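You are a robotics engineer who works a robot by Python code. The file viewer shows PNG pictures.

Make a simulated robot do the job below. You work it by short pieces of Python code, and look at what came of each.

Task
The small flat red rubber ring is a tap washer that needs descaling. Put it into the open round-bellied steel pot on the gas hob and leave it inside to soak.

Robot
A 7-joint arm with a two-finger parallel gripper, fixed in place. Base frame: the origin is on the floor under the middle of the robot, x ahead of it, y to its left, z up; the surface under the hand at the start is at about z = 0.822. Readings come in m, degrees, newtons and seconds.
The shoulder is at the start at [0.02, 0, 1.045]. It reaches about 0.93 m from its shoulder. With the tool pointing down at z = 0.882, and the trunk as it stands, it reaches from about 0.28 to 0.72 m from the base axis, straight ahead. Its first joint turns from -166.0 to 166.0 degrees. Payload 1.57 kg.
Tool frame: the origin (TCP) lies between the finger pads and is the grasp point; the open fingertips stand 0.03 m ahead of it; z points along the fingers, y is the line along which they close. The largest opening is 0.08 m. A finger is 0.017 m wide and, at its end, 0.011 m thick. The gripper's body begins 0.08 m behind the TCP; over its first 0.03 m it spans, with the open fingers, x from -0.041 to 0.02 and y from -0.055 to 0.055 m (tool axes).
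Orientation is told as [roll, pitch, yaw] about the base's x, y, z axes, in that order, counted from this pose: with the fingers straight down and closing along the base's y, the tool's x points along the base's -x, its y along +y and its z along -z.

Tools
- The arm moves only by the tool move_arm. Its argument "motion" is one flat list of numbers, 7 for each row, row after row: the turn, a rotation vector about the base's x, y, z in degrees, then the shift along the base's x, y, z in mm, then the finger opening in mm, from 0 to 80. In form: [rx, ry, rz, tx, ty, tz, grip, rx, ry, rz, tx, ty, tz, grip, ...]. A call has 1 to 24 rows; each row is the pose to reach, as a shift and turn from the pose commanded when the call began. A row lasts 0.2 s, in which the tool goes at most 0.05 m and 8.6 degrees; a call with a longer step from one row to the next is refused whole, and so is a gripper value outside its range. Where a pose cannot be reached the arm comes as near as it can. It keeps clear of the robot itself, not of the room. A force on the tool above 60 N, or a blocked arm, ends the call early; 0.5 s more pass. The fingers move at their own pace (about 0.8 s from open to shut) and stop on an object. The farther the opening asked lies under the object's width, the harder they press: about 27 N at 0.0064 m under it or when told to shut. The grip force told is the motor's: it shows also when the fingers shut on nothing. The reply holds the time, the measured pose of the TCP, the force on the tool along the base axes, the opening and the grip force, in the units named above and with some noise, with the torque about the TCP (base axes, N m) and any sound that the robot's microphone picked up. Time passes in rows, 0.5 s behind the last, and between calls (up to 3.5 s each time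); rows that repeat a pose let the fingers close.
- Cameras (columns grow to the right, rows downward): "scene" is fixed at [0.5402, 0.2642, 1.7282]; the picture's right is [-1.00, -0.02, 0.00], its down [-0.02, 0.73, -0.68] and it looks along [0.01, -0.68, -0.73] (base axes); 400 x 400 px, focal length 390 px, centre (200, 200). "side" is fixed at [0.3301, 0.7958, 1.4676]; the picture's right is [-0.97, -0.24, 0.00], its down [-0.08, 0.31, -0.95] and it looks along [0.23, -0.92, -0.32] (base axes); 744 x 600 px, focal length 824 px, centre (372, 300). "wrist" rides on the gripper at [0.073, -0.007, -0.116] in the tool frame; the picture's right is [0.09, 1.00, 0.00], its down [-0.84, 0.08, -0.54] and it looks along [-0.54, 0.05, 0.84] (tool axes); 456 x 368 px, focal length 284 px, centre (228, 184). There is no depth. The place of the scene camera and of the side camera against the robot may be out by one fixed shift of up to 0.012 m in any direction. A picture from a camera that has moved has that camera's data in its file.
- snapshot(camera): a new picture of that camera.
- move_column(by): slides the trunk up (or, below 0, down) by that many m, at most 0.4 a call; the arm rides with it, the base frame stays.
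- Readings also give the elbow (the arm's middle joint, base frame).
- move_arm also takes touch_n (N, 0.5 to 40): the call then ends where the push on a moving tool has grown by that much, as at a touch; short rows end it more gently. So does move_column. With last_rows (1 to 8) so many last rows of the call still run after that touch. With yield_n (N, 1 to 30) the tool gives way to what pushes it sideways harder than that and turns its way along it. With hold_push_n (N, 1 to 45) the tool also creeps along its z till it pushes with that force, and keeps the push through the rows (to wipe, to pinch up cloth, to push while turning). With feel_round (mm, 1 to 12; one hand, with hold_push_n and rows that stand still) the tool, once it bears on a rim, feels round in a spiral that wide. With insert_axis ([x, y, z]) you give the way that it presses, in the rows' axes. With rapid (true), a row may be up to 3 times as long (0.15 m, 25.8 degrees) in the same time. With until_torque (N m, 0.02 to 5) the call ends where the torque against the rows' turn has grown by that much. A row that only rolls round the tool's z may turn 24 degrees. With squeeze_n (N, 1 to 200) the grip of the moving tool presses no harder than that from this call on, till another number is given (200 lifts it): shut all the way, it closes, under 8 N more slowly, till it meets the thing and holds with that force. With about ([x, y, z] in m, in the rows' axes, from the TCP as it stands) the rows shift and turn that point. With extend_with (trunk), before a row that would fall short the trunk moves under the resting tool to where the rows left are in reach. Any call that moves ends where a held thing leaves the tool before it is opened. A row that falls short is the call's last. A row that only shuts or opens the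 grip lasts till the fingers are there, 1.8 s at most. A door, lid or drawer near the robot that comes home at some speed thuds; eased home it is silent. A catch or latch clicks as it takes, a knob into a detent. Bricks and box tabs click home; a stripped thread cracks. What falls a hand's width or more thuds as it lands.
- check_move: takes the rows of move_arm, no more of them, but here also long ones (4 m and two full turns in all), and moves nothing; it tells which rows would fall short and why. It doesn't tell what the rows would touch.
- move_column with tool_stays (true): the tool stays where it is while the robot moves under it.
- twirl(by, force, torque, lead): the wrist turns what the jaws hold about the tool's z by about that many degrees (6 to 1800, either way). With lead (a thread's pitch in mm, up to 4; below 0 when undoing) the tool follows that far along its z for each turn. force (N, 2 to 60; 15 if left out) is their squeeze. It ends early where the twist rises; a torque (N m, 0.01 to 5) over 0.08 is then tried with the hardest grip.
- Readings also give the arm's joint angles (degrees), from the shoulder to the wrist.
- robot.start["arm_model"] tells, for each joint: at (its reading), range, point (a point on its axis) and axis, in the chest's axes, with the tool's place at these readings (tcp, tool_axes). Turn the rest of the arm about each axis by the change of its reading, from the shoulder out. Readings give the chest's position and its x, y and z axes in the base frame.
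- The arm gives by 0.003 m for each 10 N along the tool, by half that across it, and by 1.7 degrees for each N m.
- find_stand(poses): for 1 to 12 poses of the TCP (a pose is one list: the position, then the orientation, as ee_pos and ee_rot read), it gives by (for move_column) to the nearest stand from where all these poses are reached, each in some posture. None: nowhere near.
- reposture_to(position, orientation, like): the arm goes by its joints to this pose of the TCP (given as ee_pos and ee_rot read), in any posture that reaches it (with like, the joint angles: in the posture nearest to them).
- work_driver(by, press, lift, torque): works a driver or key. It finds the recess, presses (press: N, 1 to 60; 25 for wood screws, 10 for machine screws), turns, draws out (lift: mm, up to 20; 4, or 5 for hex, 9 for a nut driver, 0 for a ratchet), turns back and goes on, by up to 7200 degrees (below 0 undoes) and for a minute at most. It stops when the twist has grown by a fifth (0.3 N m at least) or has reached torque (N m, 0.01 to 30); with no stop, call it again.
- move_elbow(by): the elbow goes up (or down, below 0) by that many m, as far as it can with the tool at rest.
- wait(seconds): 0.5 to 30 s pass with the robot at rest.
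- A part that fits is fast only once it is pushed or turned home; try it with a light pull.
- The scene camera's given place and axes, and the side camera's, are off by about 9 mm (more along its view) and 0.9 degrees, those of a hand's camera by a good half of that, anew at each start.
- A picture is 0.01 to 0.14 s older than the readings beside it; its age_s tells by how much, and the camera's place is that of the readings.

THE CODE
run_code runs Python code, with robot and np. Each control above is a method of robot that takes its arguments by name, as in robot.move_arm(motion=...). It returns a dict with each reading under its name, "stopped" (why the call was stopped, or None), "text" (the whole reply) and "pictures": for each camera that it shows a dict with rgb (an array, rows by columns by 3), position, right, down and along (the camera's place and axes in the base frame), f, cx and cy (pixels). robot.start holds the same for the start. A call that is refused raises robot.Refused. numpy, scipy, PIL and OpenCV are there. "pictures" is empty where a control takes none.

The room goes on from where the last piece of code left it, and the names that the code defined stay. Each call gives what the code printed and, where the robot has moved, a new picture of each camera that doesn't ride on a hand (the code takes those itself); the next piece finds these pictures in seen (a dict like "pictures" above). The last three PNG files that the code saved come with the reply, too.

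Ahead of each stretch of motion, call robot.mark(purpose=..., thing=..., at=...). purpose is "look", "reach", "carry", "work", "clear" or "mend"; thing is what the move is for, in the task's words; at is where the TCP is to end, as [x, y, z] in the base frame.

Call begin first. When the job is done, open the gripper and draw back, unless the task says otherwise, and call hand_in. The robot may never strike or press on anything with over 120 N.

Request:
begin()

```text
The code runs in /workdir/runs/start0.
time_s: 0.0
ee_pos: [0.3699, -0.199, 1.3258]
ee_rot: [0.0, 0.1, 0.0]
wrist_force: [0.3, -0.3, -0.8]
moment: [0.03, 0.01, -0.03]
finger_gap: 0.0798
grasp_force: 0.1
joint angles: [20.3, 10.8, -12.5, 57.6, 2.5, 111.9, -31.6]
elbow: [0.1124, -0.041, 1.391]
trunk travel left (down, up): [-0.225, 0.255]
chest position: [-0.0005, -0.0004, 1.0458]
chest axes: [[1.0, -0.0002, 0.0], [0.0002, 1.0, 0.0], [0.0, 0.0, 1.0]]
at 0 s; pictures: scene, side
```

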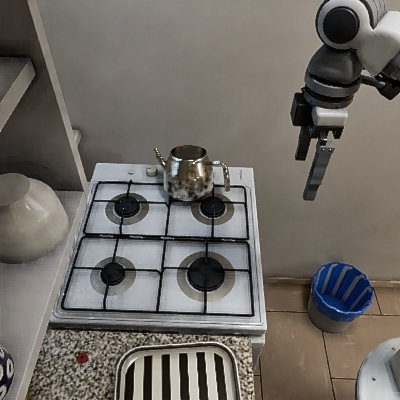

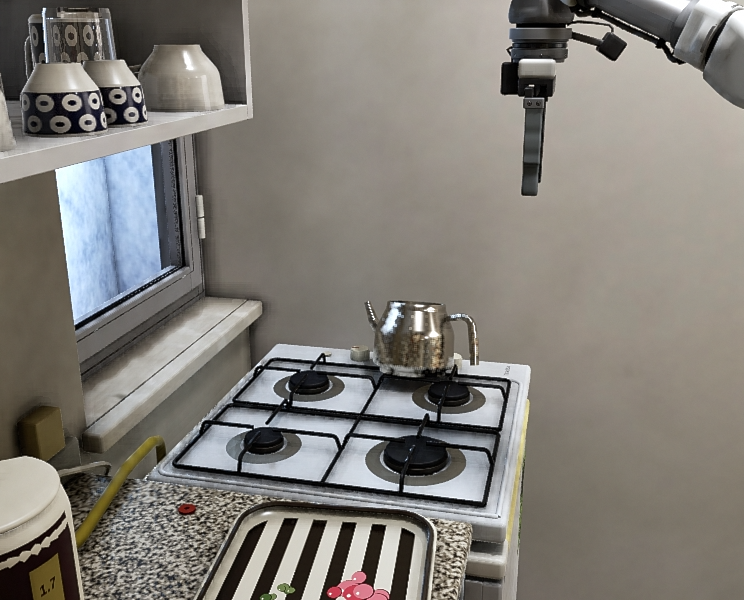

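```python
from PIL import Image
import numpy as np
S=robot.start
print(S.keys())
print(S['arm_model'])
P=S['pictures']
for k,v in P.items():
    print(k,{a:b for a,b in v.items() if a!='rgb'})
def crop(pic,box,s,name):
    im=Image.fromarray(np.asarray(pic['rgb']).astype(np.uint8)).crop(box)
    im=im.resize((im.width*s,im.height*s),Image.BICUBIC); im.save(name)
w=robot.snapshot(camera='wrist')
wp=w['pictures']['wrist']
print({a:b for a,b in wp.items() if a!='rgb'})
crop(wp,(0,0,456,368),2,'w.png')
crop(P['scene'],(40,120,280,400),4,'a.png')
crop(P['side'],(130,270,550,600),3,'b.png')
```

```text
dict_keys(['stopped', 'text', 'time_s', 'ee_pos', 'ee_rot', 'wrist_force', 'moment', 'finger_gap', 'grasp_force', 'joint angles', 'elbow', 'trunk travel left (down, up)', 'chest position', 'chest axes', 'pictures', 'arm_model'])
{'at': [20.28, 10.8, -12.5, 57.57, 2.52, 111.86, -31.63], 'range': [[-164.0, 164.0], [-84.0, 118.0], [-147.0, 147.0], [2.0, 147.0], [-164.0, 164.0], [-115.0, 115.0], [-172.0, 172.0]], 'point': [[0.02, 0.0, -0.14], [0.02, 0.0, 0.0], [0.039, -0.007, 0.1061], [0.1115, -0.0417, 0.3474], [0.1874, -0.0867, 0.4196], [0.3701, -0.1992, 0.5057], [0.3701, -0.1992, 0.4357]], 'axis': [[0.0, 0.0, -1.0], [0.3465, 0.938, 0.0], [0.1757, -0.0649, 0.9823], [0.5378, 0.8421, -0.0406], [0.7902, -0.4867, 0.3724], [0.5243, 0.8515, 0.0003], [0.0003, 0.0002, -1.0]], 'slides': [False, False, False, False, False, False, False], 'tcp': [0.3701, -0.1992, 0.2807], 'tool_axes': [[-1.0, -0.0002, -0.0003], [-0.0002, 1.0, 0.0002], [0.0003, 0.0002, -1.0]]}
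scene {'position': array([0.5402, 0.2642, 1.7282]), 'right': array([-0.9998, -0.0212,  0.    ]), 'down': array([-0.0156,  0.7334, -0.6796]), 'along': array([ 0.0144, -0.6794, -0.7336]), 'f': 390.2, 'cx': 200.0, 'cy': 200.0, 'age_s': 0.096}
wrist {'position': array([ 0.2968, -0.206 ,  1.4411]), 'right': array([-0.0925,  0.9958,  0.0014]), 'down': array([0.8366, 0.0769, 0.5423]), 'along': array([ 0.5399,  0.0513, -0.8401]), 'f': 284.3, 'cx': 228.0, 'cy': 184.0, 'age_s': 0.084}
side {'position': array([0.3301, 0.7958, 1.4676]), 'right': array([-0.9701, -0.2428,  0.    ]), 'down': array([-0.0766,  0.306 , -0.9489]), 'along': array([ 0.2304, -0.9206, -0.3154]), 'f': 824.2, 'cx': 372.0, 'cy': 300.0, 'age_s': 0.074}
{'position': array([ 0.2968, -0.206 ,  1.4411]), 'right': array([-0.0925,  0.9958,  0.0014]), 'down': array([0.8366, 0.0769, 0.5423]), 'along': array([ 0.5399,  0.0513, -0.8401]), 'f': 284.3, 'cx': 228.0, 'cy': 184.0, 'age_s': 0.084}
at 0 s; pictures: w.png, a.png, b.png
```

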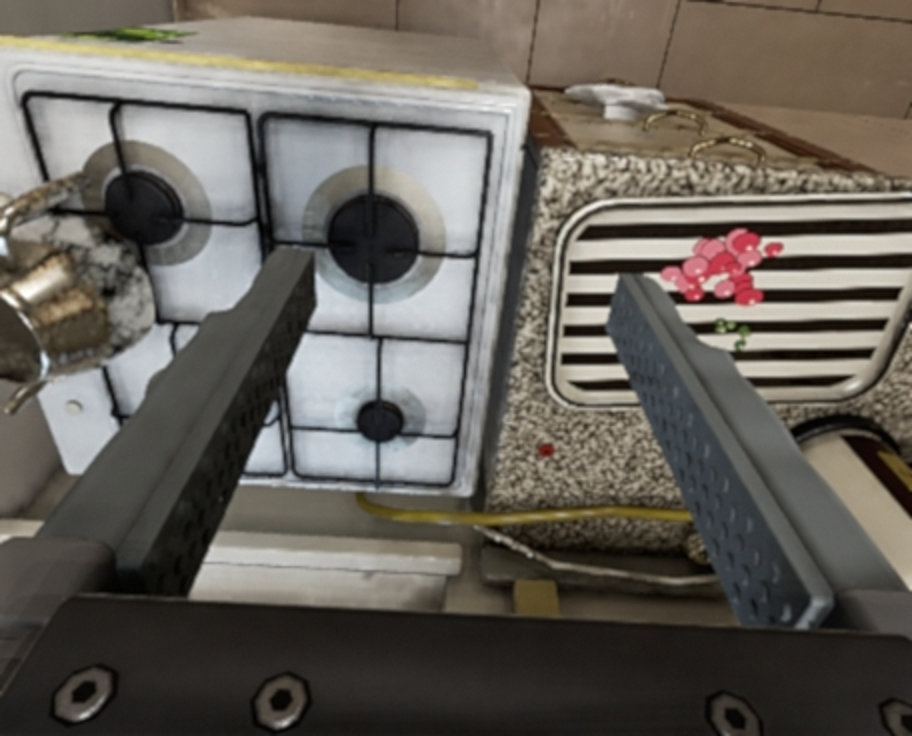

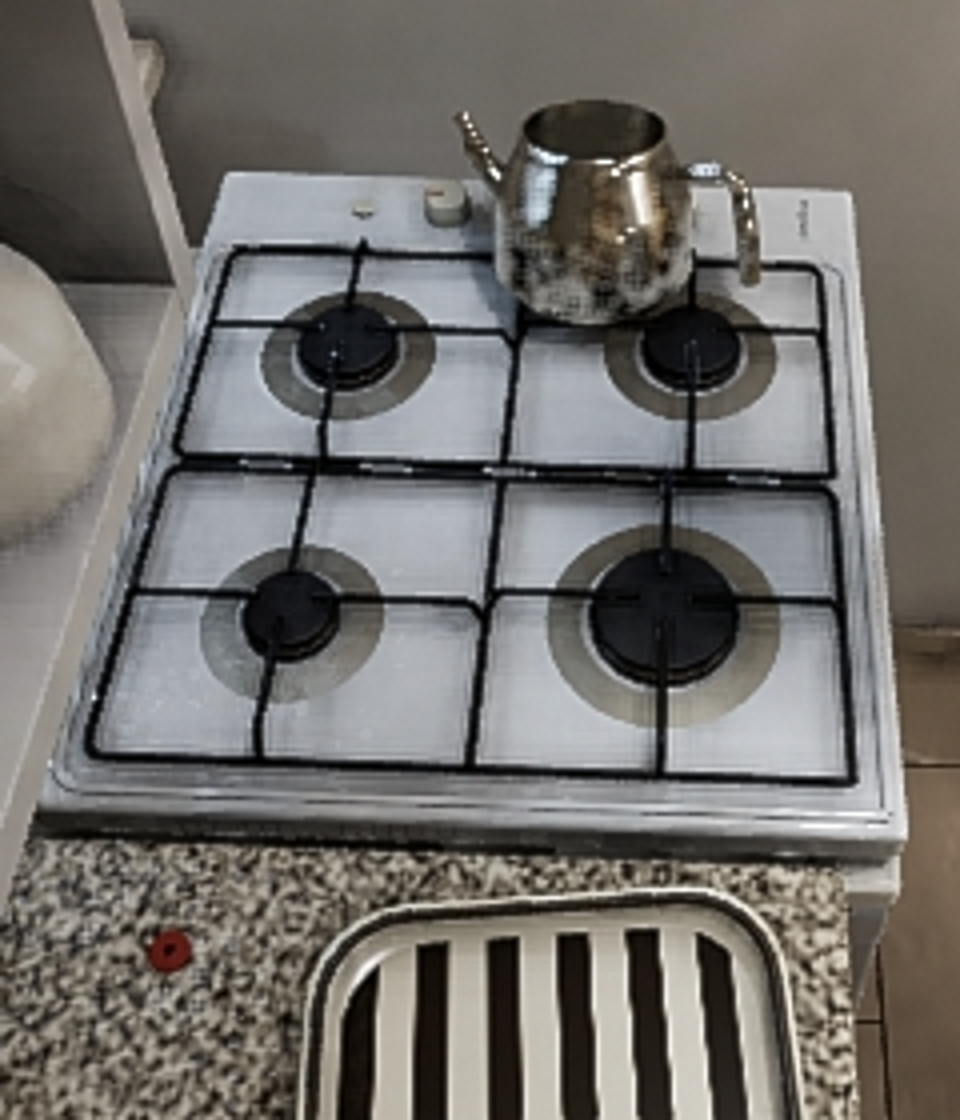

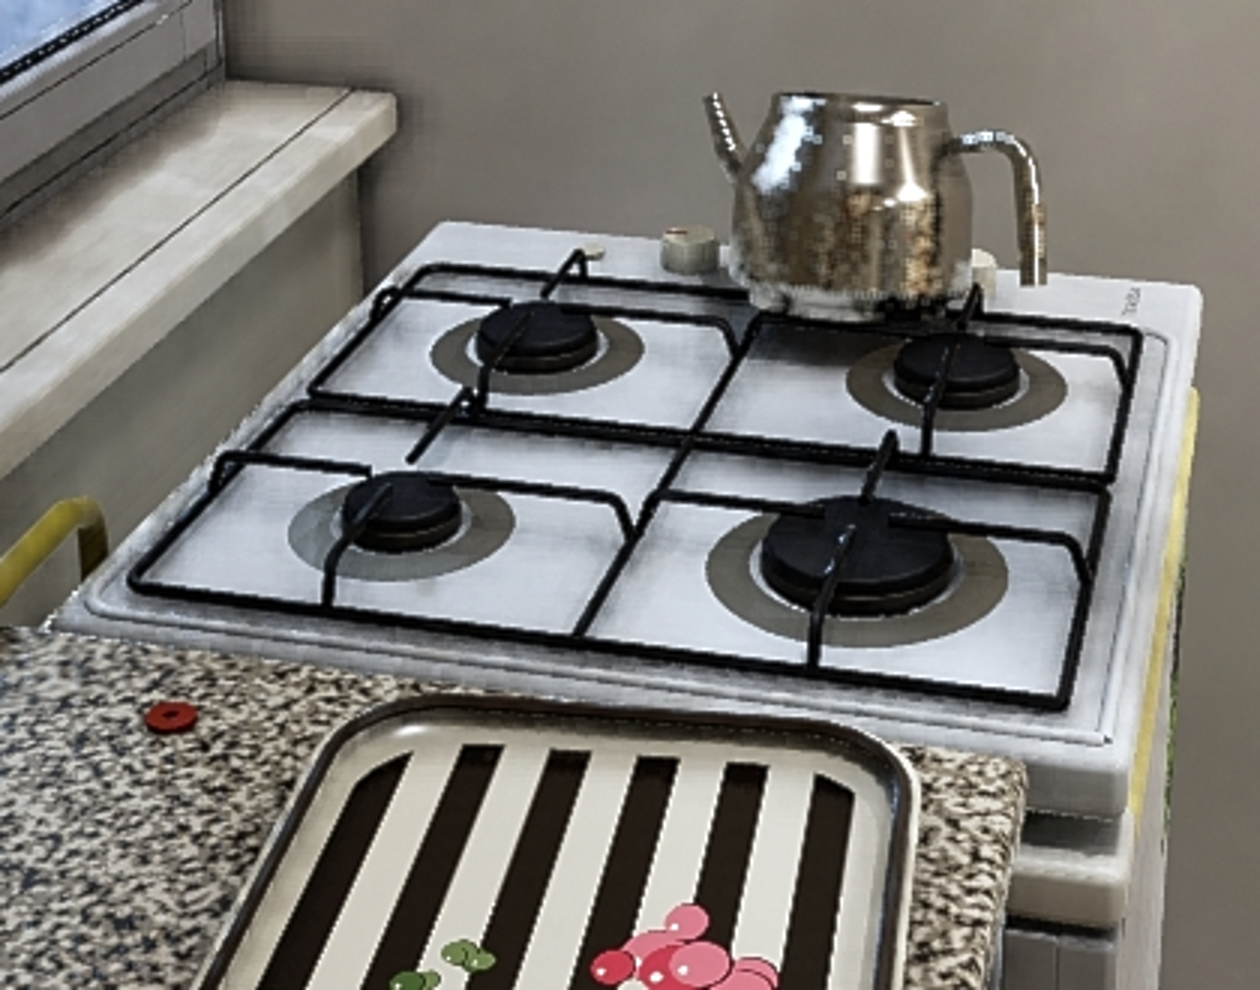

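```python
def ray(p,u,v):
    d=p['along']+p['right']*(u-p['cx'])/p['f']+p['down']*(v-p['cy'])/p['f']
    return np.array(p['position']),d/np.linalg.norm(d)
def tri(rs):
    A=np.zeros((3,3));b=np.zeros(3)
    for o,d in rs:
        M=np.eye(3)-np.outer(d,d);A+=M;b+=M@o
    x=np.linalg.solve(A,b)
    return x,[float(np.linalg.norm((np.eye(3)-np.outer(d,d))@(x-o))) for o,d in rs]
def proj(p,x):
    d=np.array(x)-p['position'];z=d@p['along']
    return np.array([p['cx']+p['f']*(d@p['right'])/z,p['cy']+p['f']*(d@p['down'])/z])
def onz(p,u,v,z):
    o,d=ray(p,u,v);return o+d*(z-o[2])/d[2]
def redc(p,u,v,r=12):
    im=np.asarray(p['rgb']).astype(float)
    u0,v0=int(u)-r,int(v)-r
    s=im[v0:v0+2*r+1,u0:u0+2*r+1]
    m=(s[...,0]>1.8*s[...,1])&(s[...,0]>1.8*s[...,2])&(s[...,0]>50)
    ys,xs=np.nonzero(m)
    return xs.mean()+u0+.5,ys.mean()+v0+.5,m.sum(),np.ptp(xs)+1,np.ptp(ys)+1
sc,sd=P['scene'],P['side']
a=redc(sc,82,357);b=redc(sd,187,509);c=redc(wp,273,225)
print(a,b,c)
ra,rb,rc=ray(sc,*a[:2]),ray(sd,*b[:2]),ray(wp,*c[:2])
print(tri([ra,rb,rc]));print(tri([ra,rb]));print(tri([ra,rc]));print(tri([rb,rc]))
for z in(.80,.81,.822):print(z,onz(sc,*a[:2],z),onz(sd,*b[:2],z),onz(wp,*c[:2],z))
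# pot mouth
m1=(40+595/4,120+131/4);m2=(130+860/3,270+101/3)
print('mouth',tri([ray(sc,*m1),ray(sd,*m2)]))
print('spout',tri([ray(sc,40+462/4,120+115/4),ray(sd,130+712/3,270+96/3),ray(wp,9/2,410/2)]))
print('big burner',tri([ray(sc,40+664/4,120+609/4),ray(sd,130+858/3,270+542/3),ray(wp,373/2,240/2)]))
print('small burner',tri([ray(sc,40+290/4,120+609/4),ray(sd,130+402/3,270+502/3),ray(wp,380/2,422/2)]))
crop(sc,(140,135,240,215),10,'a.png')
crop(sd,(350,285,490,385),8,'b.png')
crop(sd,(0,0,372,600),2,'c.png')
```

```text
(np.float64(82.5632911392405), np.float64(357.96835443037975), np.int64(79), np.int64(11), np.int64(10)) (np.float64(187.025), np.float64(508.55), np.int64(120), np.int64(18), np.int64(9)) (np.float64(273.3709677419355), np.float64(225.20967741935485), np.int64(31), np.int64(7), np.int64(6))
(array([ 0.79027242, -0.04639746,  0.87421686]), [0.012650759795756503, 0.0021030318956974142, 0.011481103563774877])
(array([ 0.80035435, -0.05953627,  0.8644135 ]), [0.00469387245249635, 0.0046938724524966365])
(array([ 0.79232786, -0.04605079,  0.87254507]), [0.012005393730205222, 0.012005393730205536])
(array([ 0.78206605, -0.04097717,  0.87562478]), [0.003900130974250004, 0.0039001309742501358])
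0.8 [ 0.82452245 -0.08188463  0.8       ] [ 0.84535314 -0.15203057  0.8       ] [ 0.84116687 -0.01957849  0.8       ]
0.81 [ 0.82145929 -0.07815607  0.81      ] [ 0.83763515 -0.13783299  0.81      ] [ 0.83267573 -0.02248633  0.81      ]
0.822 [ 0.8177835 -0.0736818  0.822    ] [ 0.82837356 -0.12079589  0.822     ] [ 0.82248636 -0.02597573  0.822     ]
mouth (array([ 0.59419338, -0.60682137,  0.98776858]), [0.00294892307036859, 0.002948923070368574])
spout (array([ 0.69406302, -0.63451599,  0.97351185]), [0.00482219533960091, 0.0030205345641010606, 0.0038545633870789063])
big burner (array([ 0.52816636, -0.27707632,  0.86640842]), [0.008887824289377356, 0.004614776734496265, 0.013128737858306564])
small burner (array([ 0.76804132, -0.26688176,  0.8665292 ]), [0.010564123959503648, 0.0006648074309118268, 0.01057916352937833])
at 0 s; pictures: a.png, b.png, c.png
```

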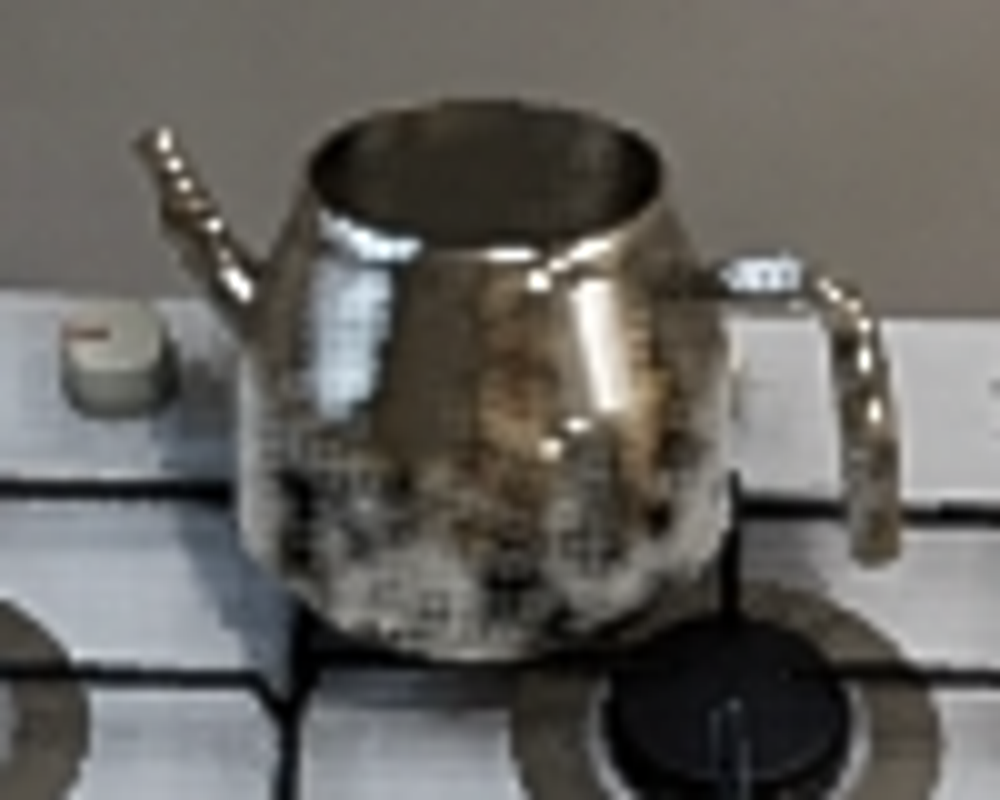

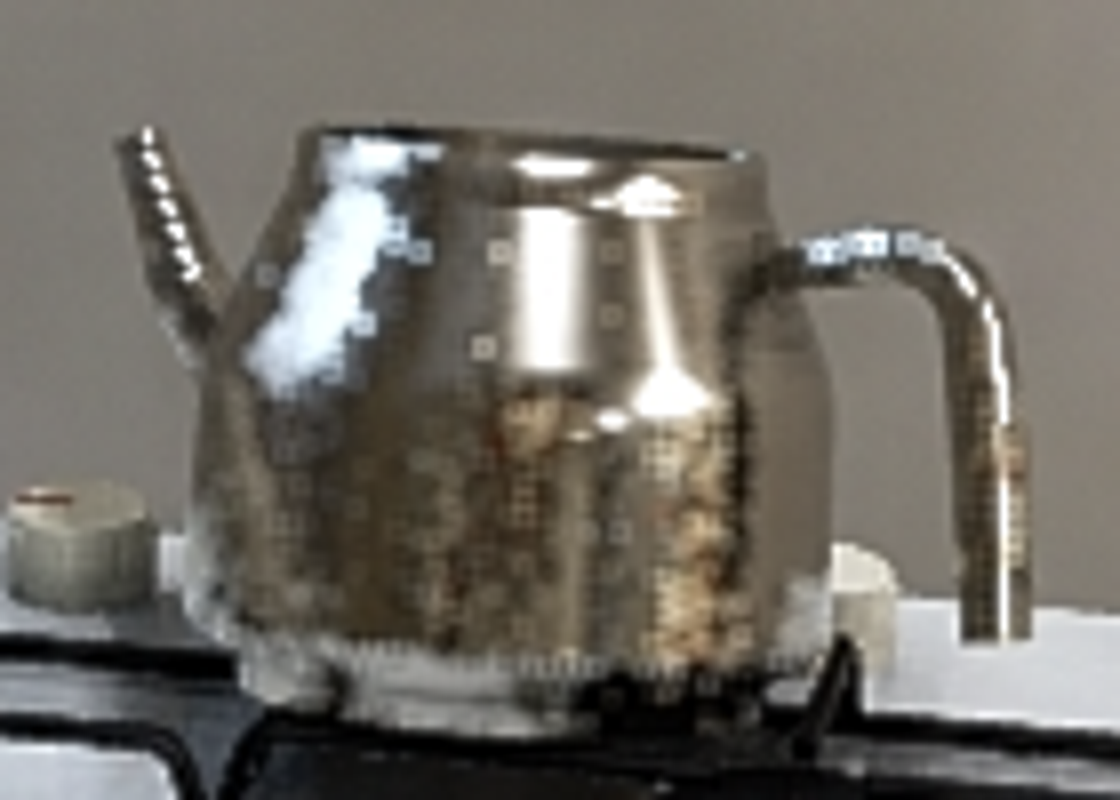

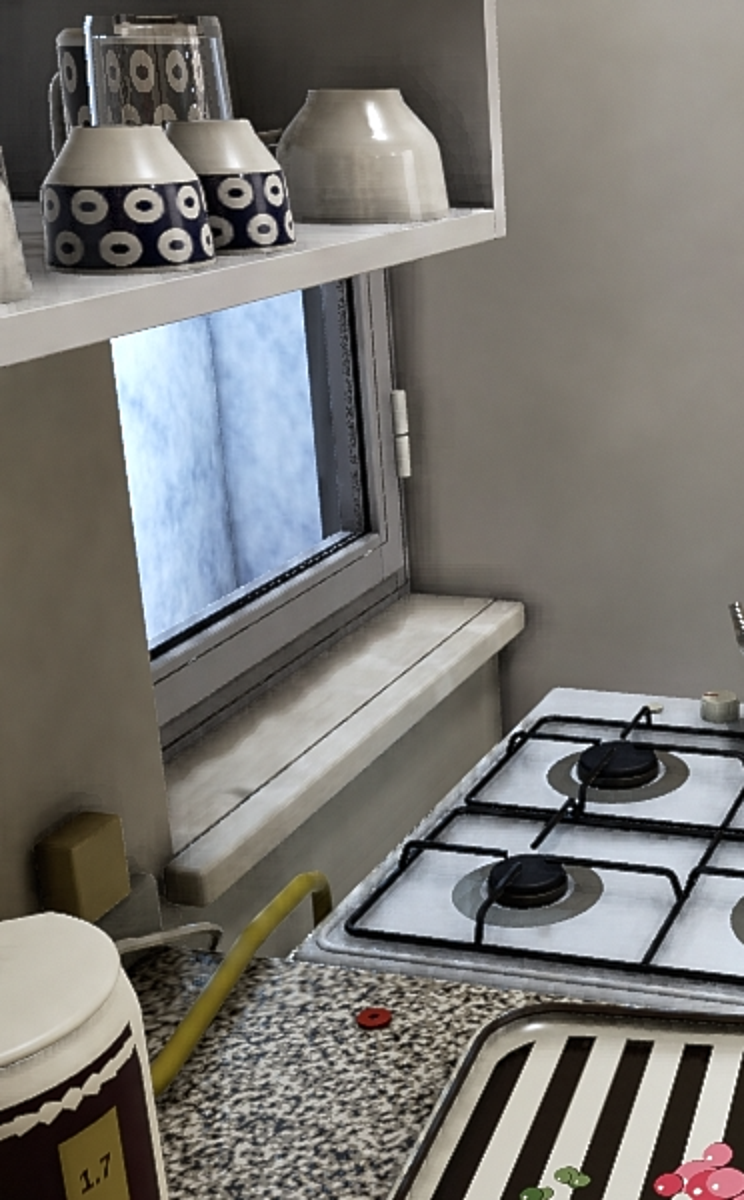

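```python
from scipy.spatial.transform import Rotation as Rot
for th in (15,20,25,30):
    print(th, robot.find_stand(poses=[[0.79-0.03*np.sin(np.radians(th)),-0.046,0.87+0.03*np.cos(np.radians(th)),0,-th,0]])['text'])
for th in (30,35,40,45):
    print(th, robot.find_stand(poses=[[0.594,-0.607,0.96,0,-th,-46.6]])['text'])
crop(sc,(280,0,400,210),5,'a.png')
crop(sd,(480,0,660,210),5,'b.png')
crop(wp,(0,0,456,368),3,'c.png')
print('shelf corner',tri([ray(sd,253,118),ray(sc,85,192)]))
```

```text
15 by: None
20 by: None
25 by: 0.0
30 by: 0.0
30 by: None
35 by: None
40 by: None
45 by: None
shelf corner (array([ 0.69016128, -0.07929078,  1.37040843]), [0.0040733592749855755, 0.004073359274985554])
at 0 s; pictures: scene, side, a.png, b.png, c.png
```

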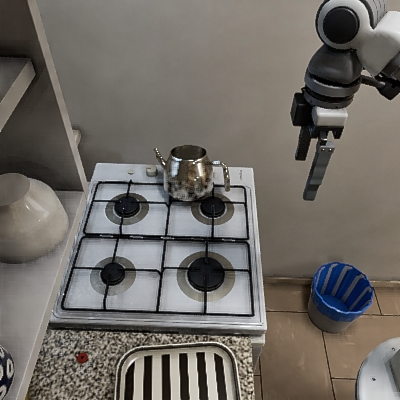

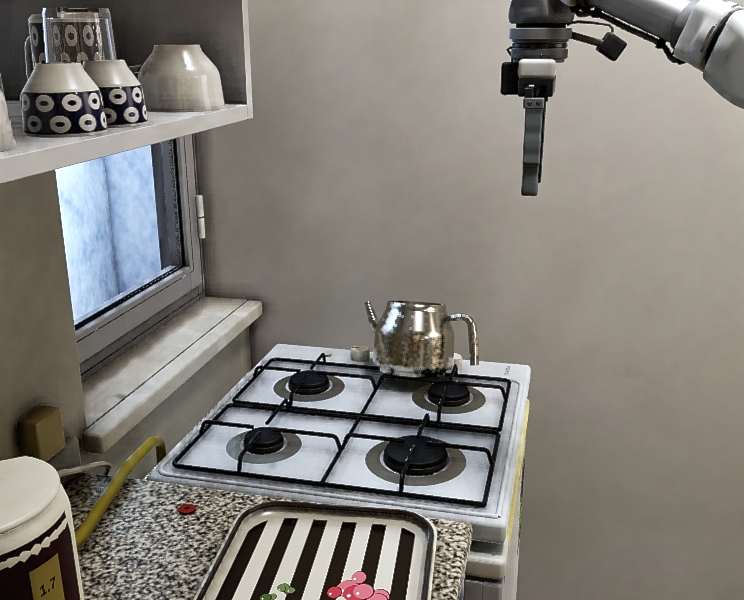

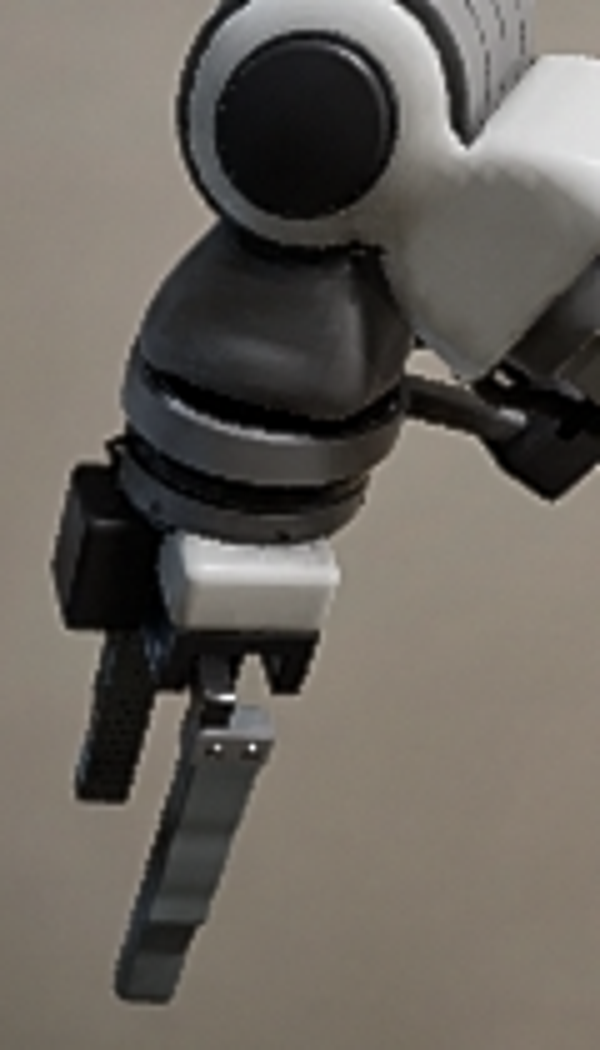

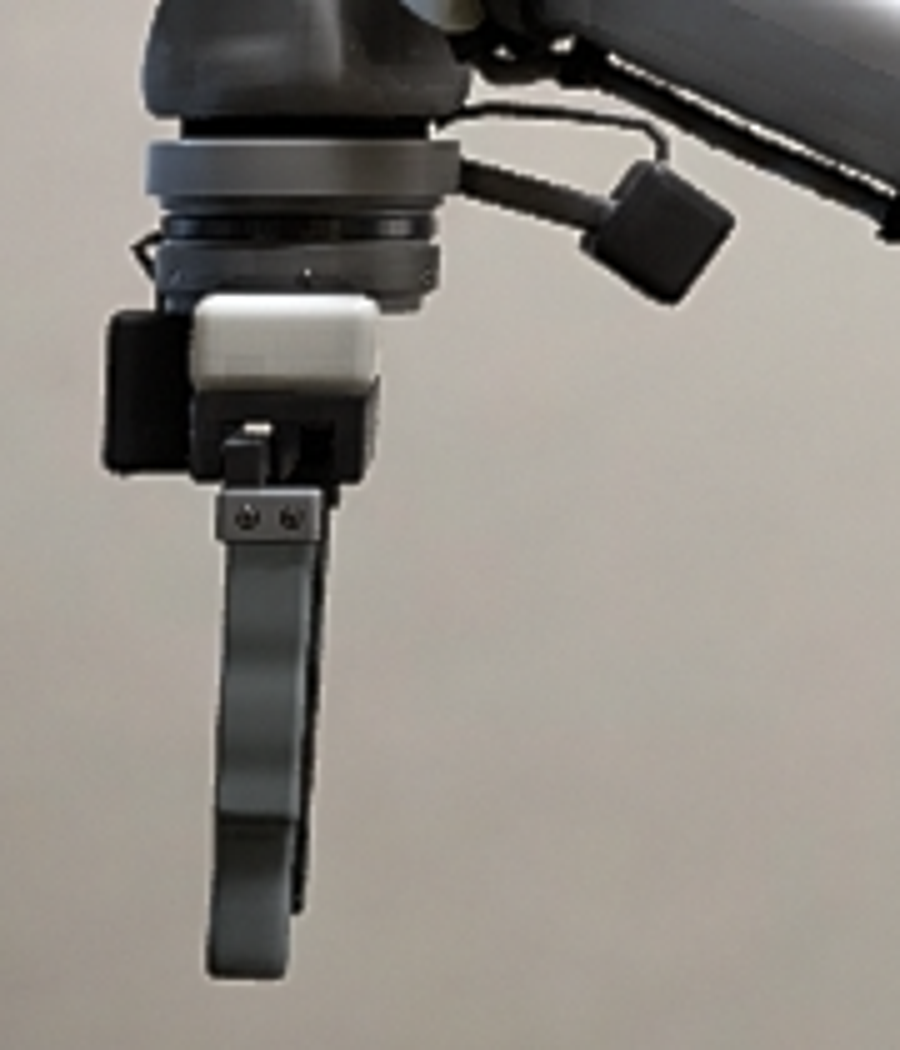

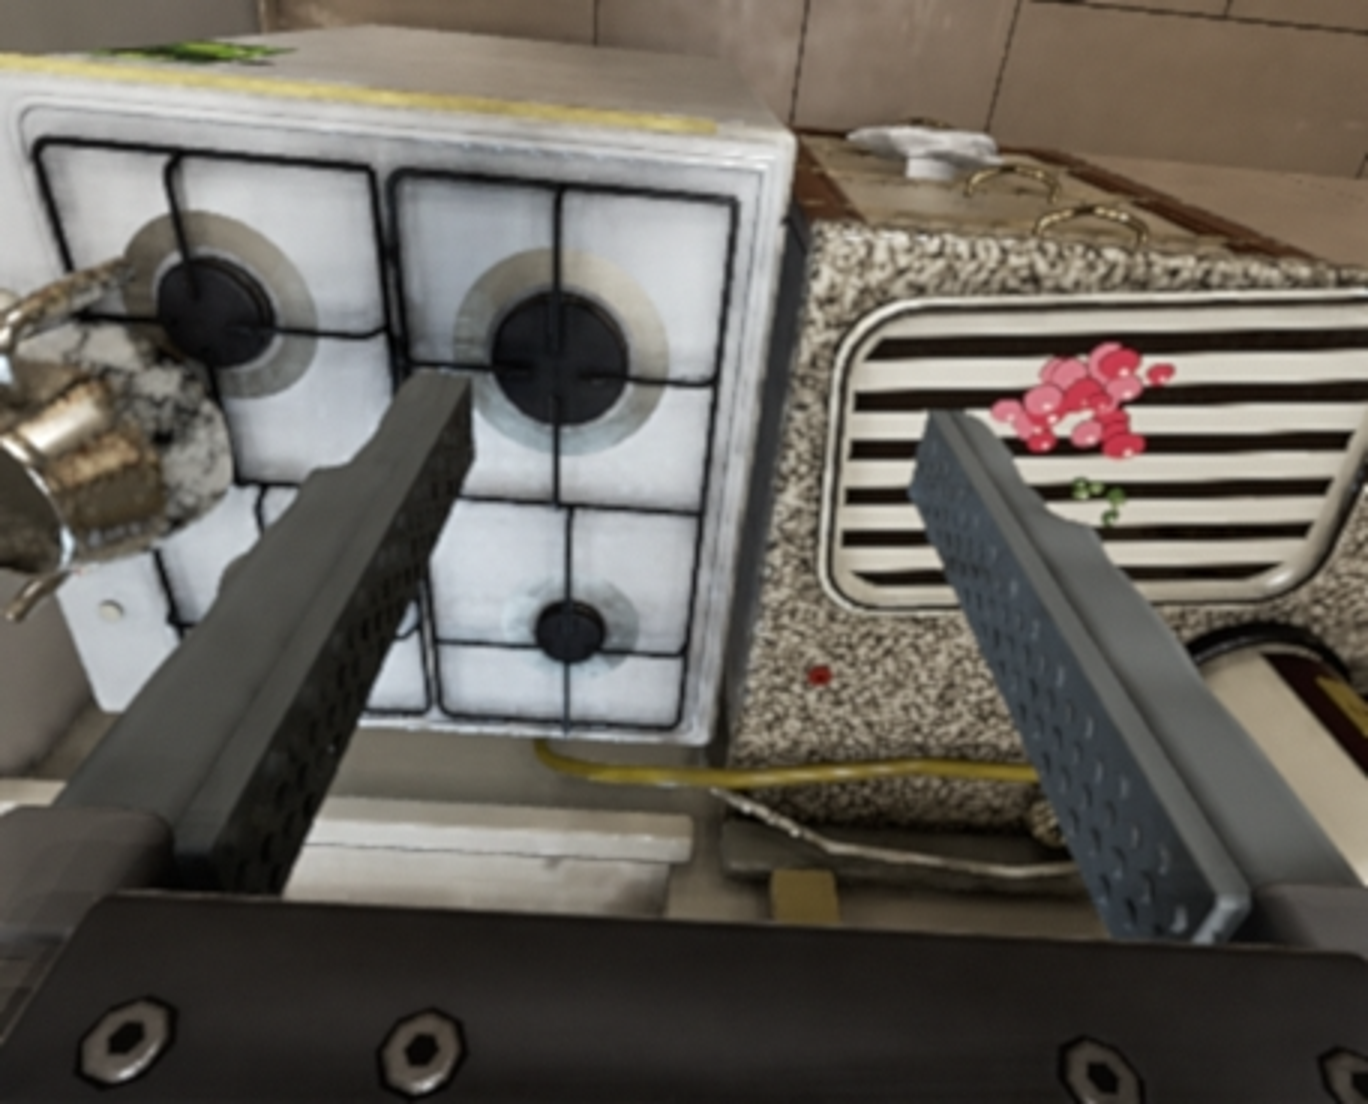

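```python
R0=np.diag([-1.,1,-1])
def Rof(rpy): return Rot.from_euler('xyz',rpy,degrees=True).as_matrix()@R0
cur_p=np.array(S['ee_pos']);cur_R=Rof(S['ee_rot'])
def row(p,R,g,p0=None,Rr=None):
    p0=cur_p if p0 is None else p0; Rr=cur_R if Rr is None else Rr
    return list(Rot.from_matrix(R@Rr.T).as_rotvec(degrees=True))+list((np.array(p)-p0)*1000)+[g]
def wr(p,R): 
    w=np.array(p)-0.225*R[:,2]; return w, np.linalg.norm(w-[0.02,0,1.045]), np.linalg.norm(w[:2]-[0.02,0])
for th in (18,20,22,25):
    R=Rof([0,-th,0]);p=np.array([0.79,-0.046,0.87])-0.03*R[:,2]
    print(th,wr(p,R)[1:],robot.check_move(motion=row(p,R,40))['text'])
for th in (35,40,45,50,55):
    R=Rof([0,-th,-46.6]);p=np.array([0.594,-0.607,0.96])
    print(th,wr(p,R)[1:],robot.check_move(motion=row(p,R,40))['text'])
```

```text
18 (np.float64(0.6960123793652061), np.float64(0.6927296451569996)) every row is in reach
20 (np.float64(0.6873769877664423), np.float64(0.6843326455453548)) every row is in reach
22 (np.float64(0.6788275419762266), np.float64(0.6760421255417898)) every row is in reach
25 (np.float64(0.6661950454794799), np.float64(0.6638280473545042)) every row is in reach
35 (np.float64(0.7133112405757099), np.float64(0.7063643583504063)) would fall short: row 1 (row 1: the arm is stretched; short by 0.018 m and 2.0 degrees; no clear posture reaches the last pose from here; it does with the tool turned by [-22.0, -21.0, 0.0] degrees about the base axes; with extend_with the robot looks for a place from which the rows are in reach)
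40 (np.float64(0.6962938616487735), np.float64(0.6907918443510086)) every row is in reach
45 (np.float64(0.6803671432638365), np.float64(0.6763200307645628)) every row is in reach
50 (np.float64(0.6657347198979573), np.float64(0.6630590568307743)) every row is in reach
55 (np.float64(0.6525985356481053), np.float64(0.6511098465684649)) every row is in reach
at 0 s; pictures: scene, side
```

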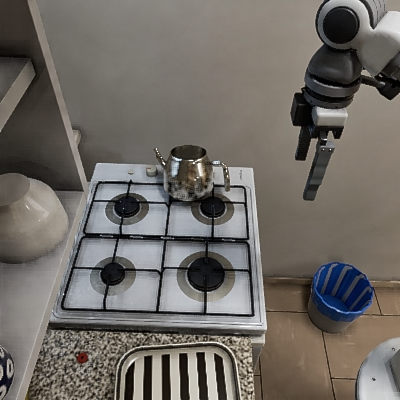

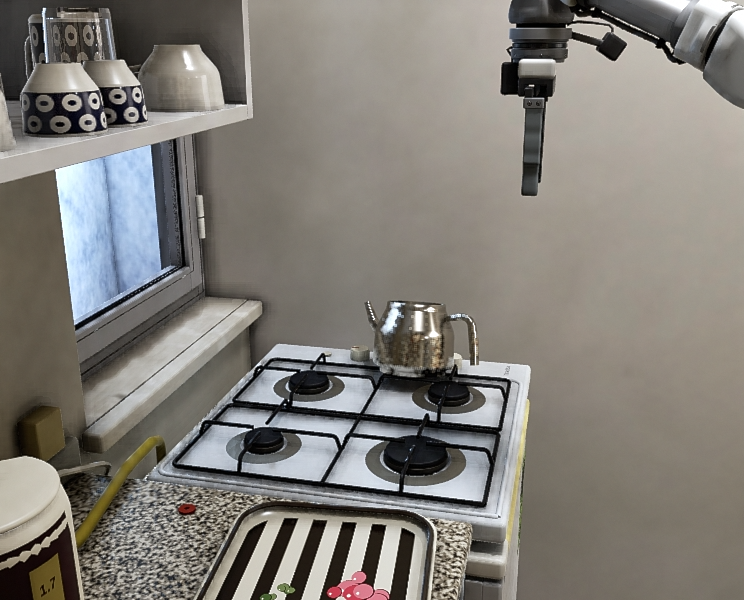

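```python
from scipy.optimize import least_squares
def A(u,v): return (40+u/4,120+v/4)
def B(u,v): return (130+u/3,270+v/3)
def W(u,v): return (u/3,v/3)
obs={
 'washer':{'sc':(82.56,357.97),'sd':(187.03,508.55),'w0':(273.37,225.2)},
 'big':{'sc':A(664,624),'sd':B(857,569),'w0':W(561,352)},
 'small':{'sc':A(292,623),'sd':B(402,526),'w0':W(570,626)},
 'farring':{'sc':A(690,356),'sd':B(957,384),'w0':W(218,306)},
 'g1':{'sc':A(855,779),'sd':B(1062,707),'w0':W(736,201)},
 'g2':{'sc':A(88,752),'sd':B(132,583),'w0':W(680,724)},
 'btn':{'sc':A(363,208),'sd':B(590,252),'w0':W(111,609)},
 'g3':{'sc':A(819,267),'sd':B(1139,329),'w0':W(37,143)},
 'g4':{'sc':A(470,768),'sd':B(580,634),'w0':W(701,512)},
 'g5':{'sc':A(661,773),'sd':B(813,665),'w0':W(717,375)},
 'leaf':{'sd':B(462,955),'w0':W(1085,488)},
 'spout':{'sc':(140+15.5,135+13.5),'sd':(350+137/8,285+137/8),'w0':W(13,615)},
}
ee={'w0':(np.array(w['ee_pos']) if 'ee_pos' in w else cur_p.copy(),Rof(w['ee_rot']) if 'ee_rot' in w else cur_R.copy())}
cams={'sc':sc,'sd':sd,'w0':wp}
# known tool points
known=[('sd','w0',(0,0.051,0.03),(480+248/5,978/5)),('sc','w0',(0,0.051,0.03),(280+143/5,1002/5)),('sc','w0',(0,-0.04,0.03),(280+103/5,800/5)),
 ('w0','w0',(0.0085,-0.04,0.03),W(471,374)),('w0','w0',(-0.0085,-0.04,0.03),W(473,456)),('w0','w0',(0.0085,0.04,0.03),W(930,410)),('w0','w0',(-0.0085,0.04,0.03),W(909,490))]
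def adj(k,x,pic=None,Rt=None):
    p=dict(cams[k] if pic is None else pic)
    if k=='sc': dt,dr=x[0:3]+x[18:21],x[3:6]
    elif k=='sd': dt,dr=x[6:9]+x[18:21],x[9:12]
    else:
        Rt=ee[k][1] if Rt is None else Rt; dt,dr=Rt@x[12:15],Rt@x[15:18]
    Rm=Rot.from_rotvec(dr).as_matrix()
    p['position']=p['position']+dt
    for a in('right','down','along'):p[a]=Rm@p[a]
    return p
def BA(verbose=True):
    names=list(obs)
    x0=np.concatenate([np.zeros(21)]+[tri([ray(cams[k],*uv) for k,uv in obs[n].items()])[0] for n in names])
    sig=np.array([.006]*3+[.009]*3+[.006]*3+[.009]*3+[.003]*3+[.005]*3+[.005]*3)
    def res(x):
        C={k:adj(k,x) for k in cams};r=[x[:21]/sig]
        for i,n in enumerate(names):
            for k,uv in obs[n].items(): r.append((proj(C[k],x[21+3*i:24+3*i])-uv)/0.7)
        for k,e,pt,uv in known: r.append((proj(C[k],ee[e][0]+ee[e][1]@np.array(pt))-uv)/1.0)
        return np.concatenate(r)
    o=least_squares(res,x0,loss='soft_l1',x_scale=0.01)
    x=o.x;cov=np.linalg.inv(o.jac.T@o.jac);sdv=np.sqrt(np.diag(cov))
    C={k:adj(k,x) for k in cams};X={n:x[21+3*i:24+3*i] for i,n in enumerate(names)}
    if verbose:
        np.set_printoptions(precision=4,suppress=True)
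        print(x[:21].reshape(-1,3))
        for i,n in enumerate(names): print(n,X[n],sdv[21+3*i:24+3*i],{k:np.round(proj(C[k],X[n])-uv,1).tolist() for k,uv in obs[n].items()})
        for k,e,pt,uv in known: print(k,pt,np.round(proj(C[k],ee[e][0]+ee[e][1]@np.array(pt))-uv,1))
    return x,C,X
xb,C,X=BA()
print('mouth',tri([ray(C['sc'],140+48.5,135+17.5),ray(C['sd'],350+535/8,285+143/8)]))
print('shelf',tri([ray(C['sd'],253,118),ray(C['sc'],85,192)]))
```

```text
[[-0.0067 -0.005  -0.0029]
 [ 0.0016  0.0134  0.0144]
 [-0.0017  0.0005  0.0045]
 [-0.0056  0.0013 -0.0015]
 [-0.0077 -0.0011  0.0051]
 [ 0.0018 -0.003   0.0072]
 [-0.008  -0.0026  0.0007]]
washer [ 0.7754 -0.0509  0.8848] [0.0044 0.0033 0.0049] {'sc': [-0.0, -0.1], 'sd': [-0.1, -0.1], 'w0': [0.1, -0.2]}
big [ 0.5174 -0.274   0.8702] [0.0029 0.0029 0.0048] {'sc': [0.2, -0.5], 'sd': [0.3, 0.4], 'w0': [0.1, 1.2]}
small [ 0.7528 -0.2647  0.8684] [0.0044 0.0038 0.0054] {'sc': [0.0, -0.3], 'sd': [-0.2, -0.1], 'w0': [0.2, -0.4]}
farring [ 0.5037 -0.5029  0.8687] [0.0034 0.0049 0.006 ] {'sc': [0.3, -0.6], 'sd': [0.1, 0.3], 'w0': [0.1, 0.3]}
g1 [ 0.4051 -0.167   0.8759] [0.0024 0.0022 0.0042] {'sc': [-0.5, 0.9], 'sd': [-0.1, -0.3], 'w0': [-0.2, -0.9]}
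g2 [ 0.8526 -0.1656  0.876 ] [0.0052 0.0041 0.0055] {'sc': [0.3, 0.7], 'sd': [-0.1, -0.1], 'w0': [-0.5, 0.3]}
btn [ 0.7676 -0.6438  0.8701] [0.006  0.0079 0.0074] {'sc': [-0.2, 0.1], 'sd': [0.1, 0.0], 'w0': [-0.0, 0.0]}
g3 [ 0.4082 -0.5831  0.8804] [0.0033 0.006  0.0064] {'sc': [-0.2, 0.5], 'sd': [-0.4, -0.2], 'w0': [-0.1, -0.5]}
g4 [ 0.6274 -0.1664  0.8798] [0.0033 0.0029 0.0046] {'sc': [0.5, -0.6], 'sd': [-0.3, 0.1], 'w0': [0.2, -0.0]}
g5 [ 0.5174 -0.1664  0.8803] [0.0027 0.0024 0.0043] {'sc': [-0.1, -0.1], 'sd': [-0.2, -0.1], 'w0': [0.1, -0.4]}
leaf [0.5863 0.103  0.9113] [0.0033 0.0031 0.0042] {'sd': [0.3, 0.2], 'w0': [-0.1, 8.2]}
spout [ 0.6773 -0.6133  0.9942] [0.0048 0.0068 0.0057] {'sc': [-0.5, 0.5], 'sd': [0.6, 0.1], 'w0': [-0.1, 0.3]}
sd (0, 0.051, 0.03) [ 0.  -0.4]
sc (0, 0.051, 0.03) [ 0.4 -0.2]
sc (0, -0.04, 0.03) [-0.  0.]
w0 (0.0085, -0.04, 0.03) [ 0.3 -1. ]
w0 (-0.0085, -0.04, 0.03) [1.2 1.1]
w0 (0.0085, 0.04, 0.03) [-0.5 -0.7]
w0 (-0.0085, 0.04, 0.03) [-0.8  0.7]
mouth (array([ 0.5786, -0.583 ,  1.0109]), [0.0003188426220036054, 0.0003188426220034682])
shelf (array([ 0.6709, -0.0685,  1.3815]), [0.0018256837319718712, 0.0018256837319717914])
at 0 s; pictures: none, as the robot has not moved
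```

```python
from scipy.spatial.transform import Slerp
del obs['leaf']
print('shelf edge',onz(C['sc'],22,400,1.38))
cmd_p=cur_p.copy();cmd_R=cur_R.copy();cmd_g=80
def bez(pts,t):
    pts=[np.array(p,float) for p in pts]
    while len(pts)>1: pts=[(1-t)*a+t*b for a,b in zip(pts[:-1],pts[1:])]
    return pts[0]
def ease(n):
    k=np.arange(1,n+1); v=np.minimum(np.minimum(k,n+1-k),3.0); return np.cumsum(v)/v.sum()
def path(pts,R1,g1,n,rs=lambda s:s):
    ts=np.linspace(0,1,400);cv=np.array([bez([cmd_p]+list(pts),t) for t in ts])
    L=np.r_[0,np.cumsum(np.linalg.norm(np.diff(cv,axis=0),axis=1))]
    sl=Slerp([0,1],Rot.from_matrix([cmd_R,R1]));out=[]
    for s in ease(n):
        s=min(s,1.0)
        p=np.array([np.interp(s*L[-1],L,cv[:,i]) for i in range(3)])
        out.append((p,sl(min(1,max(0,rs(s)))).as_matrix(),cmd_g+(g1-cmd_g)*s))
    return out
def rows(ps): return [float(v) for p,R,g in ps for v in row(p,R,g,cmd_p,cmd_R)]
def go(ps,**kw):
    global cmd_p,cmd_R,cmd_g
    r=robot.move_arm(motion=rows(ps),**kw)
    if r['stopped'] is None: cmd_p,cmd_R,cmd_g=ps[-1][0].copy(),ps[-1][1].copy(),ps[-1][2]
    else: cmd_p,cmd_R,cmd_g=np.array(r['ee_pos']),Rof(r['ee_rot']),ps[-1][2]
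    print(r['text']);return r
Rg=Rof([0,-19,0]);ws=X['washer'].copy()
pre=ws-0.03*Rg[:,2]-0.075*Rg[:,2]
ps=path([[0.52,-0.09,1.13],pre],Rg,46,15)
for p,R,g in ps: print(p,wr(p,R)[0],round(g))
ck=robot.check_move(motion=rows(ps))['text'];print(ck)
if 'every row is in reach' in ck:
    robot.mark(purpose='reach',thing='red rubber tap washer',at=[float(v) for v in ws-0.03*Rg[:,2]])
    r=go(ps)
    w1=robot.snapshot(camera='wrist');cams['w1']=w1['pictures']['wrist'];ee['w1']=(np.array(r['ee_pos']),Rof(r['ee_rot']))
    print(w1['text'])
    crop(cams['w1'],(0,0,456,368),3,'c.png')
```

```text
shelf edge [0.6693 0.1658 1.38  ]
[ 0.3775 -0.1935  1.316 ] [ 0.376  -0.1935  1.541 ] 79
[ 0.3931 -0.1829  1.2964] [ 0.3877 -0.1829  1.5213] 77
[ 0.4172 -0.1675  1.2674] [ 0.4061 -0.1675  1.4921] 75
[ 0.4423 -0.1528  1.2388] [ 0.4254 -0.1528  1.4632] 72
[ 0.4683 -0.1389  1.2107] [ 0.4457 -0.1389  1.4346] 70
[ 0.4953 -0.1258  1.1831] [ 0.4669 -0.1258  1.4063] 67
[ 0.5232 -0.1134  1.1561] [ 0.4891 -0.1134  1.3785] 64
[ 0.5519 -0.102   1.1296] [ 0.5122 -0.102   1.3511] 62
[ 0.5816 -0.0913  1.1037] [ 0.5361 -0.0913  1.3241] 59
[ 0.612  -0.0815  1.0785] [ 0.5609 -0.0815  1.2976] 56
[ 0.6432 -0.0726  1.0538] [ 0.5866 -0.0726  1.2716] 54
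[ 0.6752 -0.0645  1.0299] [ 0.613  -0.0645  1.2461] 51
[ 0.7079 -0.0572  1.0066] [ 0.6401 -0.0572  1.2212] 49
[ 0.7301 -0.0529  0.9915] [ 0.6586 -0.0529  1.2049] 47
[ 0.7412 -0.0509  0.9841] [ 0.668  -0.0509  1.1968] 46
every row is in reach
time_s: 3.8
ee_pos: [0.7431, -0.0495, 0.9828]
ee_rot: [0.1, -18.9, -0.1]
wrist_force: [-0.1, 1.0, -0.2]
moment: [0.04, 0.02, -0.01]
finger_gap: 0.0462
grasp_force: 0.1
joint angles: [2.8, 54.2, -3.8, 47.0, 5.3, 60.1, -6.4]
elbow: [0.3289, -0.0167, 1.2292]
joints allow a turn about the tool's z of: [190.0, -180.0]
trunk travel left (down, up): [-0.225, 0.255]
chest position: [-0.0005, -0.0004, 1.0458]
chest axes: [[1.0, 0.0, 0.0], [0.0, 1.0, 0.0], [0.0, 0.0, 1.0]]
taken
at 4 s; pictures: scene, side, c.png
```

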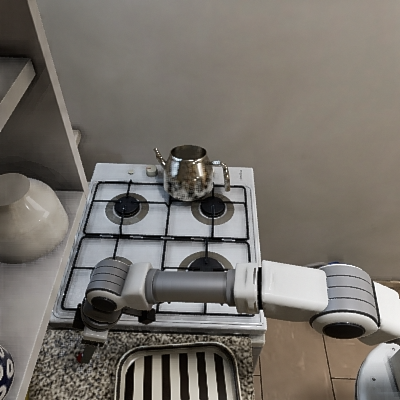

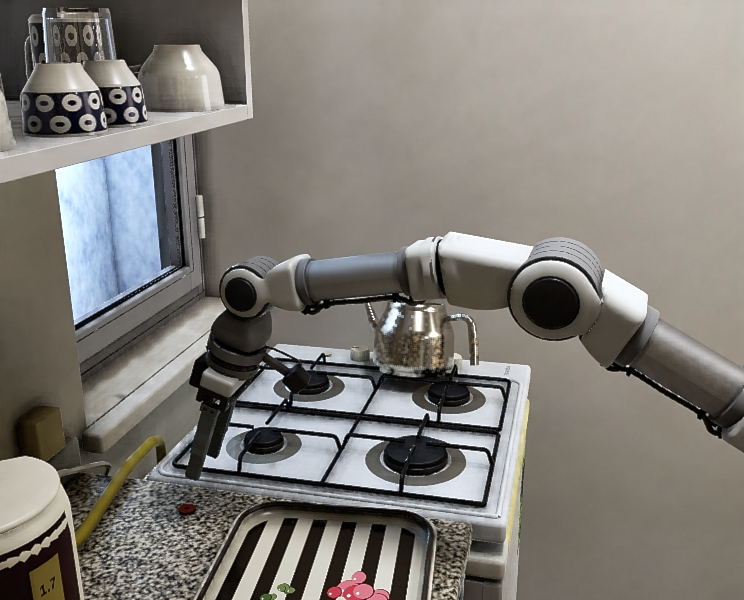

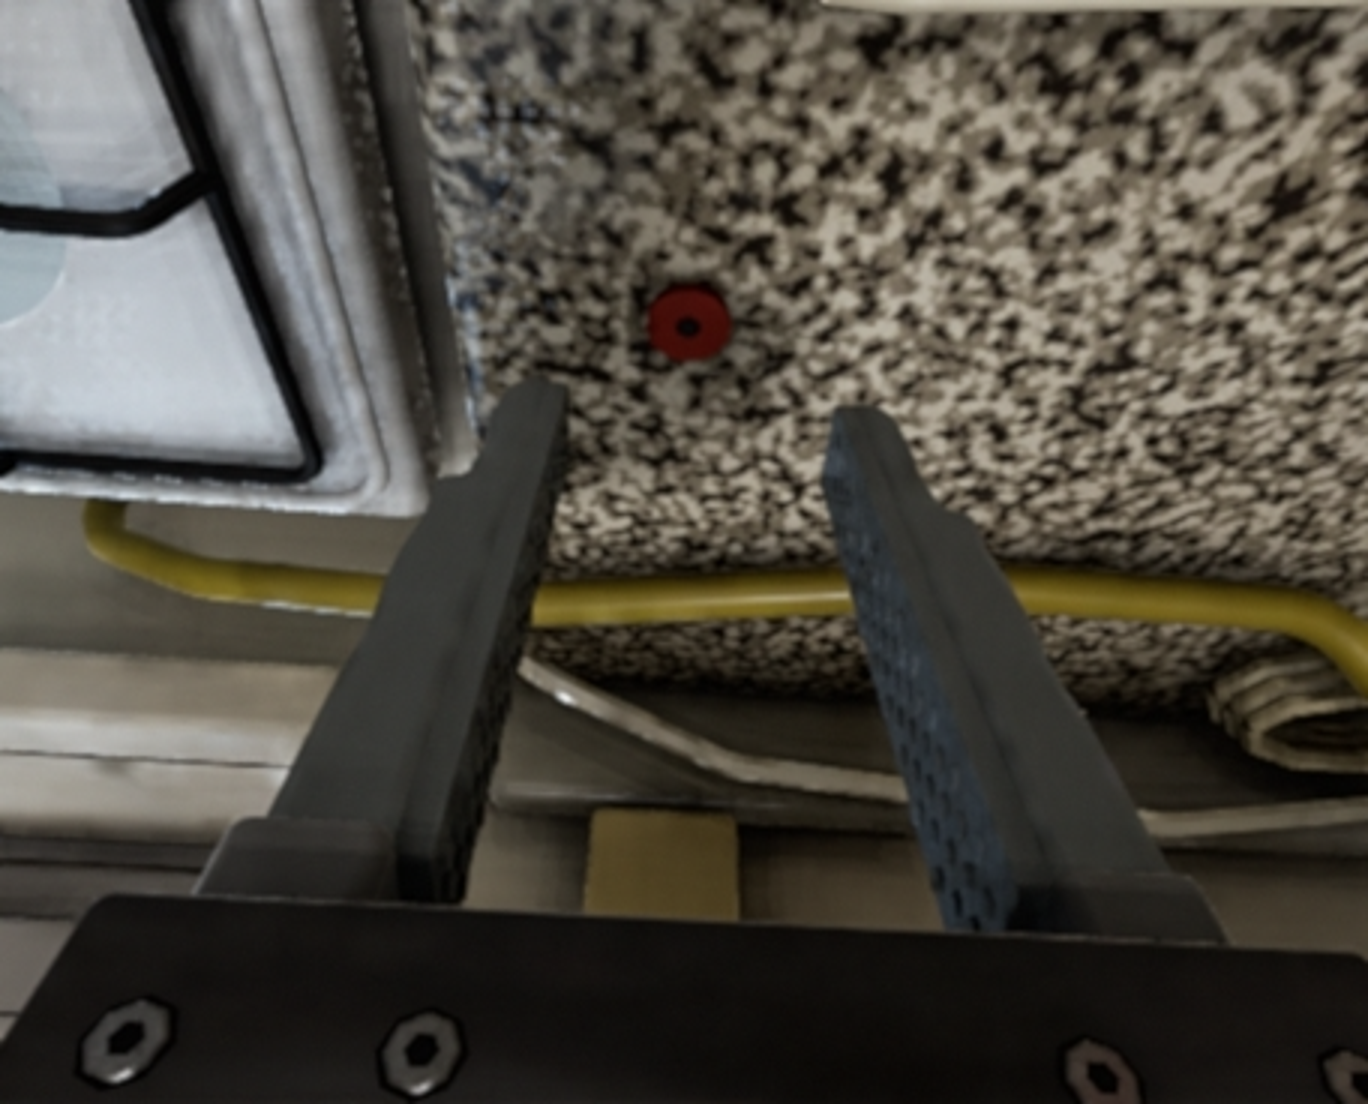

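```python
sd1=seen['side'];sc1=seen['scene']
print(redc(cams['w1'],230,108,20))
crop(sd1,(160,400,260,530),9,'a.png')
crop(cams['w1'],(150,80,320,180),8,'b.png')
crop(sc1,(55,300,135,380),10,'c.png')
print({a:b for a,b in cams['w1'].items() if a!='rgb'})
p,R=ee['w1'];print(R.T@(cams['w1']['position']-p), ee['w0'][1].T@(cams['w0']['position']-ee['w0'][0]))
c1=adj('w1',xb)
print(proj(c1,X['washer']),proj(c1,X['g2'])*3)
```

```text
(np.float64(230.00440528634363), np.float64(108.6079295154185), np.int64(454), np.int64(28), np.int64(24))
{'position': array([ 0.6366, -0.0541,  1.0691]), 'right': array([-0.0862,  0.9959, -0.0292]), 'down': array([0.6176, 0.0763, 0.7828]), 'along': array([ 0.7817,  0.0495, -0.6216]), 'f': 284.3, 'cx': 228.0, 'cy': 184.0, 'age_s': 0.066}
[ 0.0728 -0.0046 -0.1161] [ 0.0733 -0.007  -0.1152]
[227.1375 101.2013] [310.1083 458.6933]
at 4 s; pictures: a.png, b.png, c.png
```

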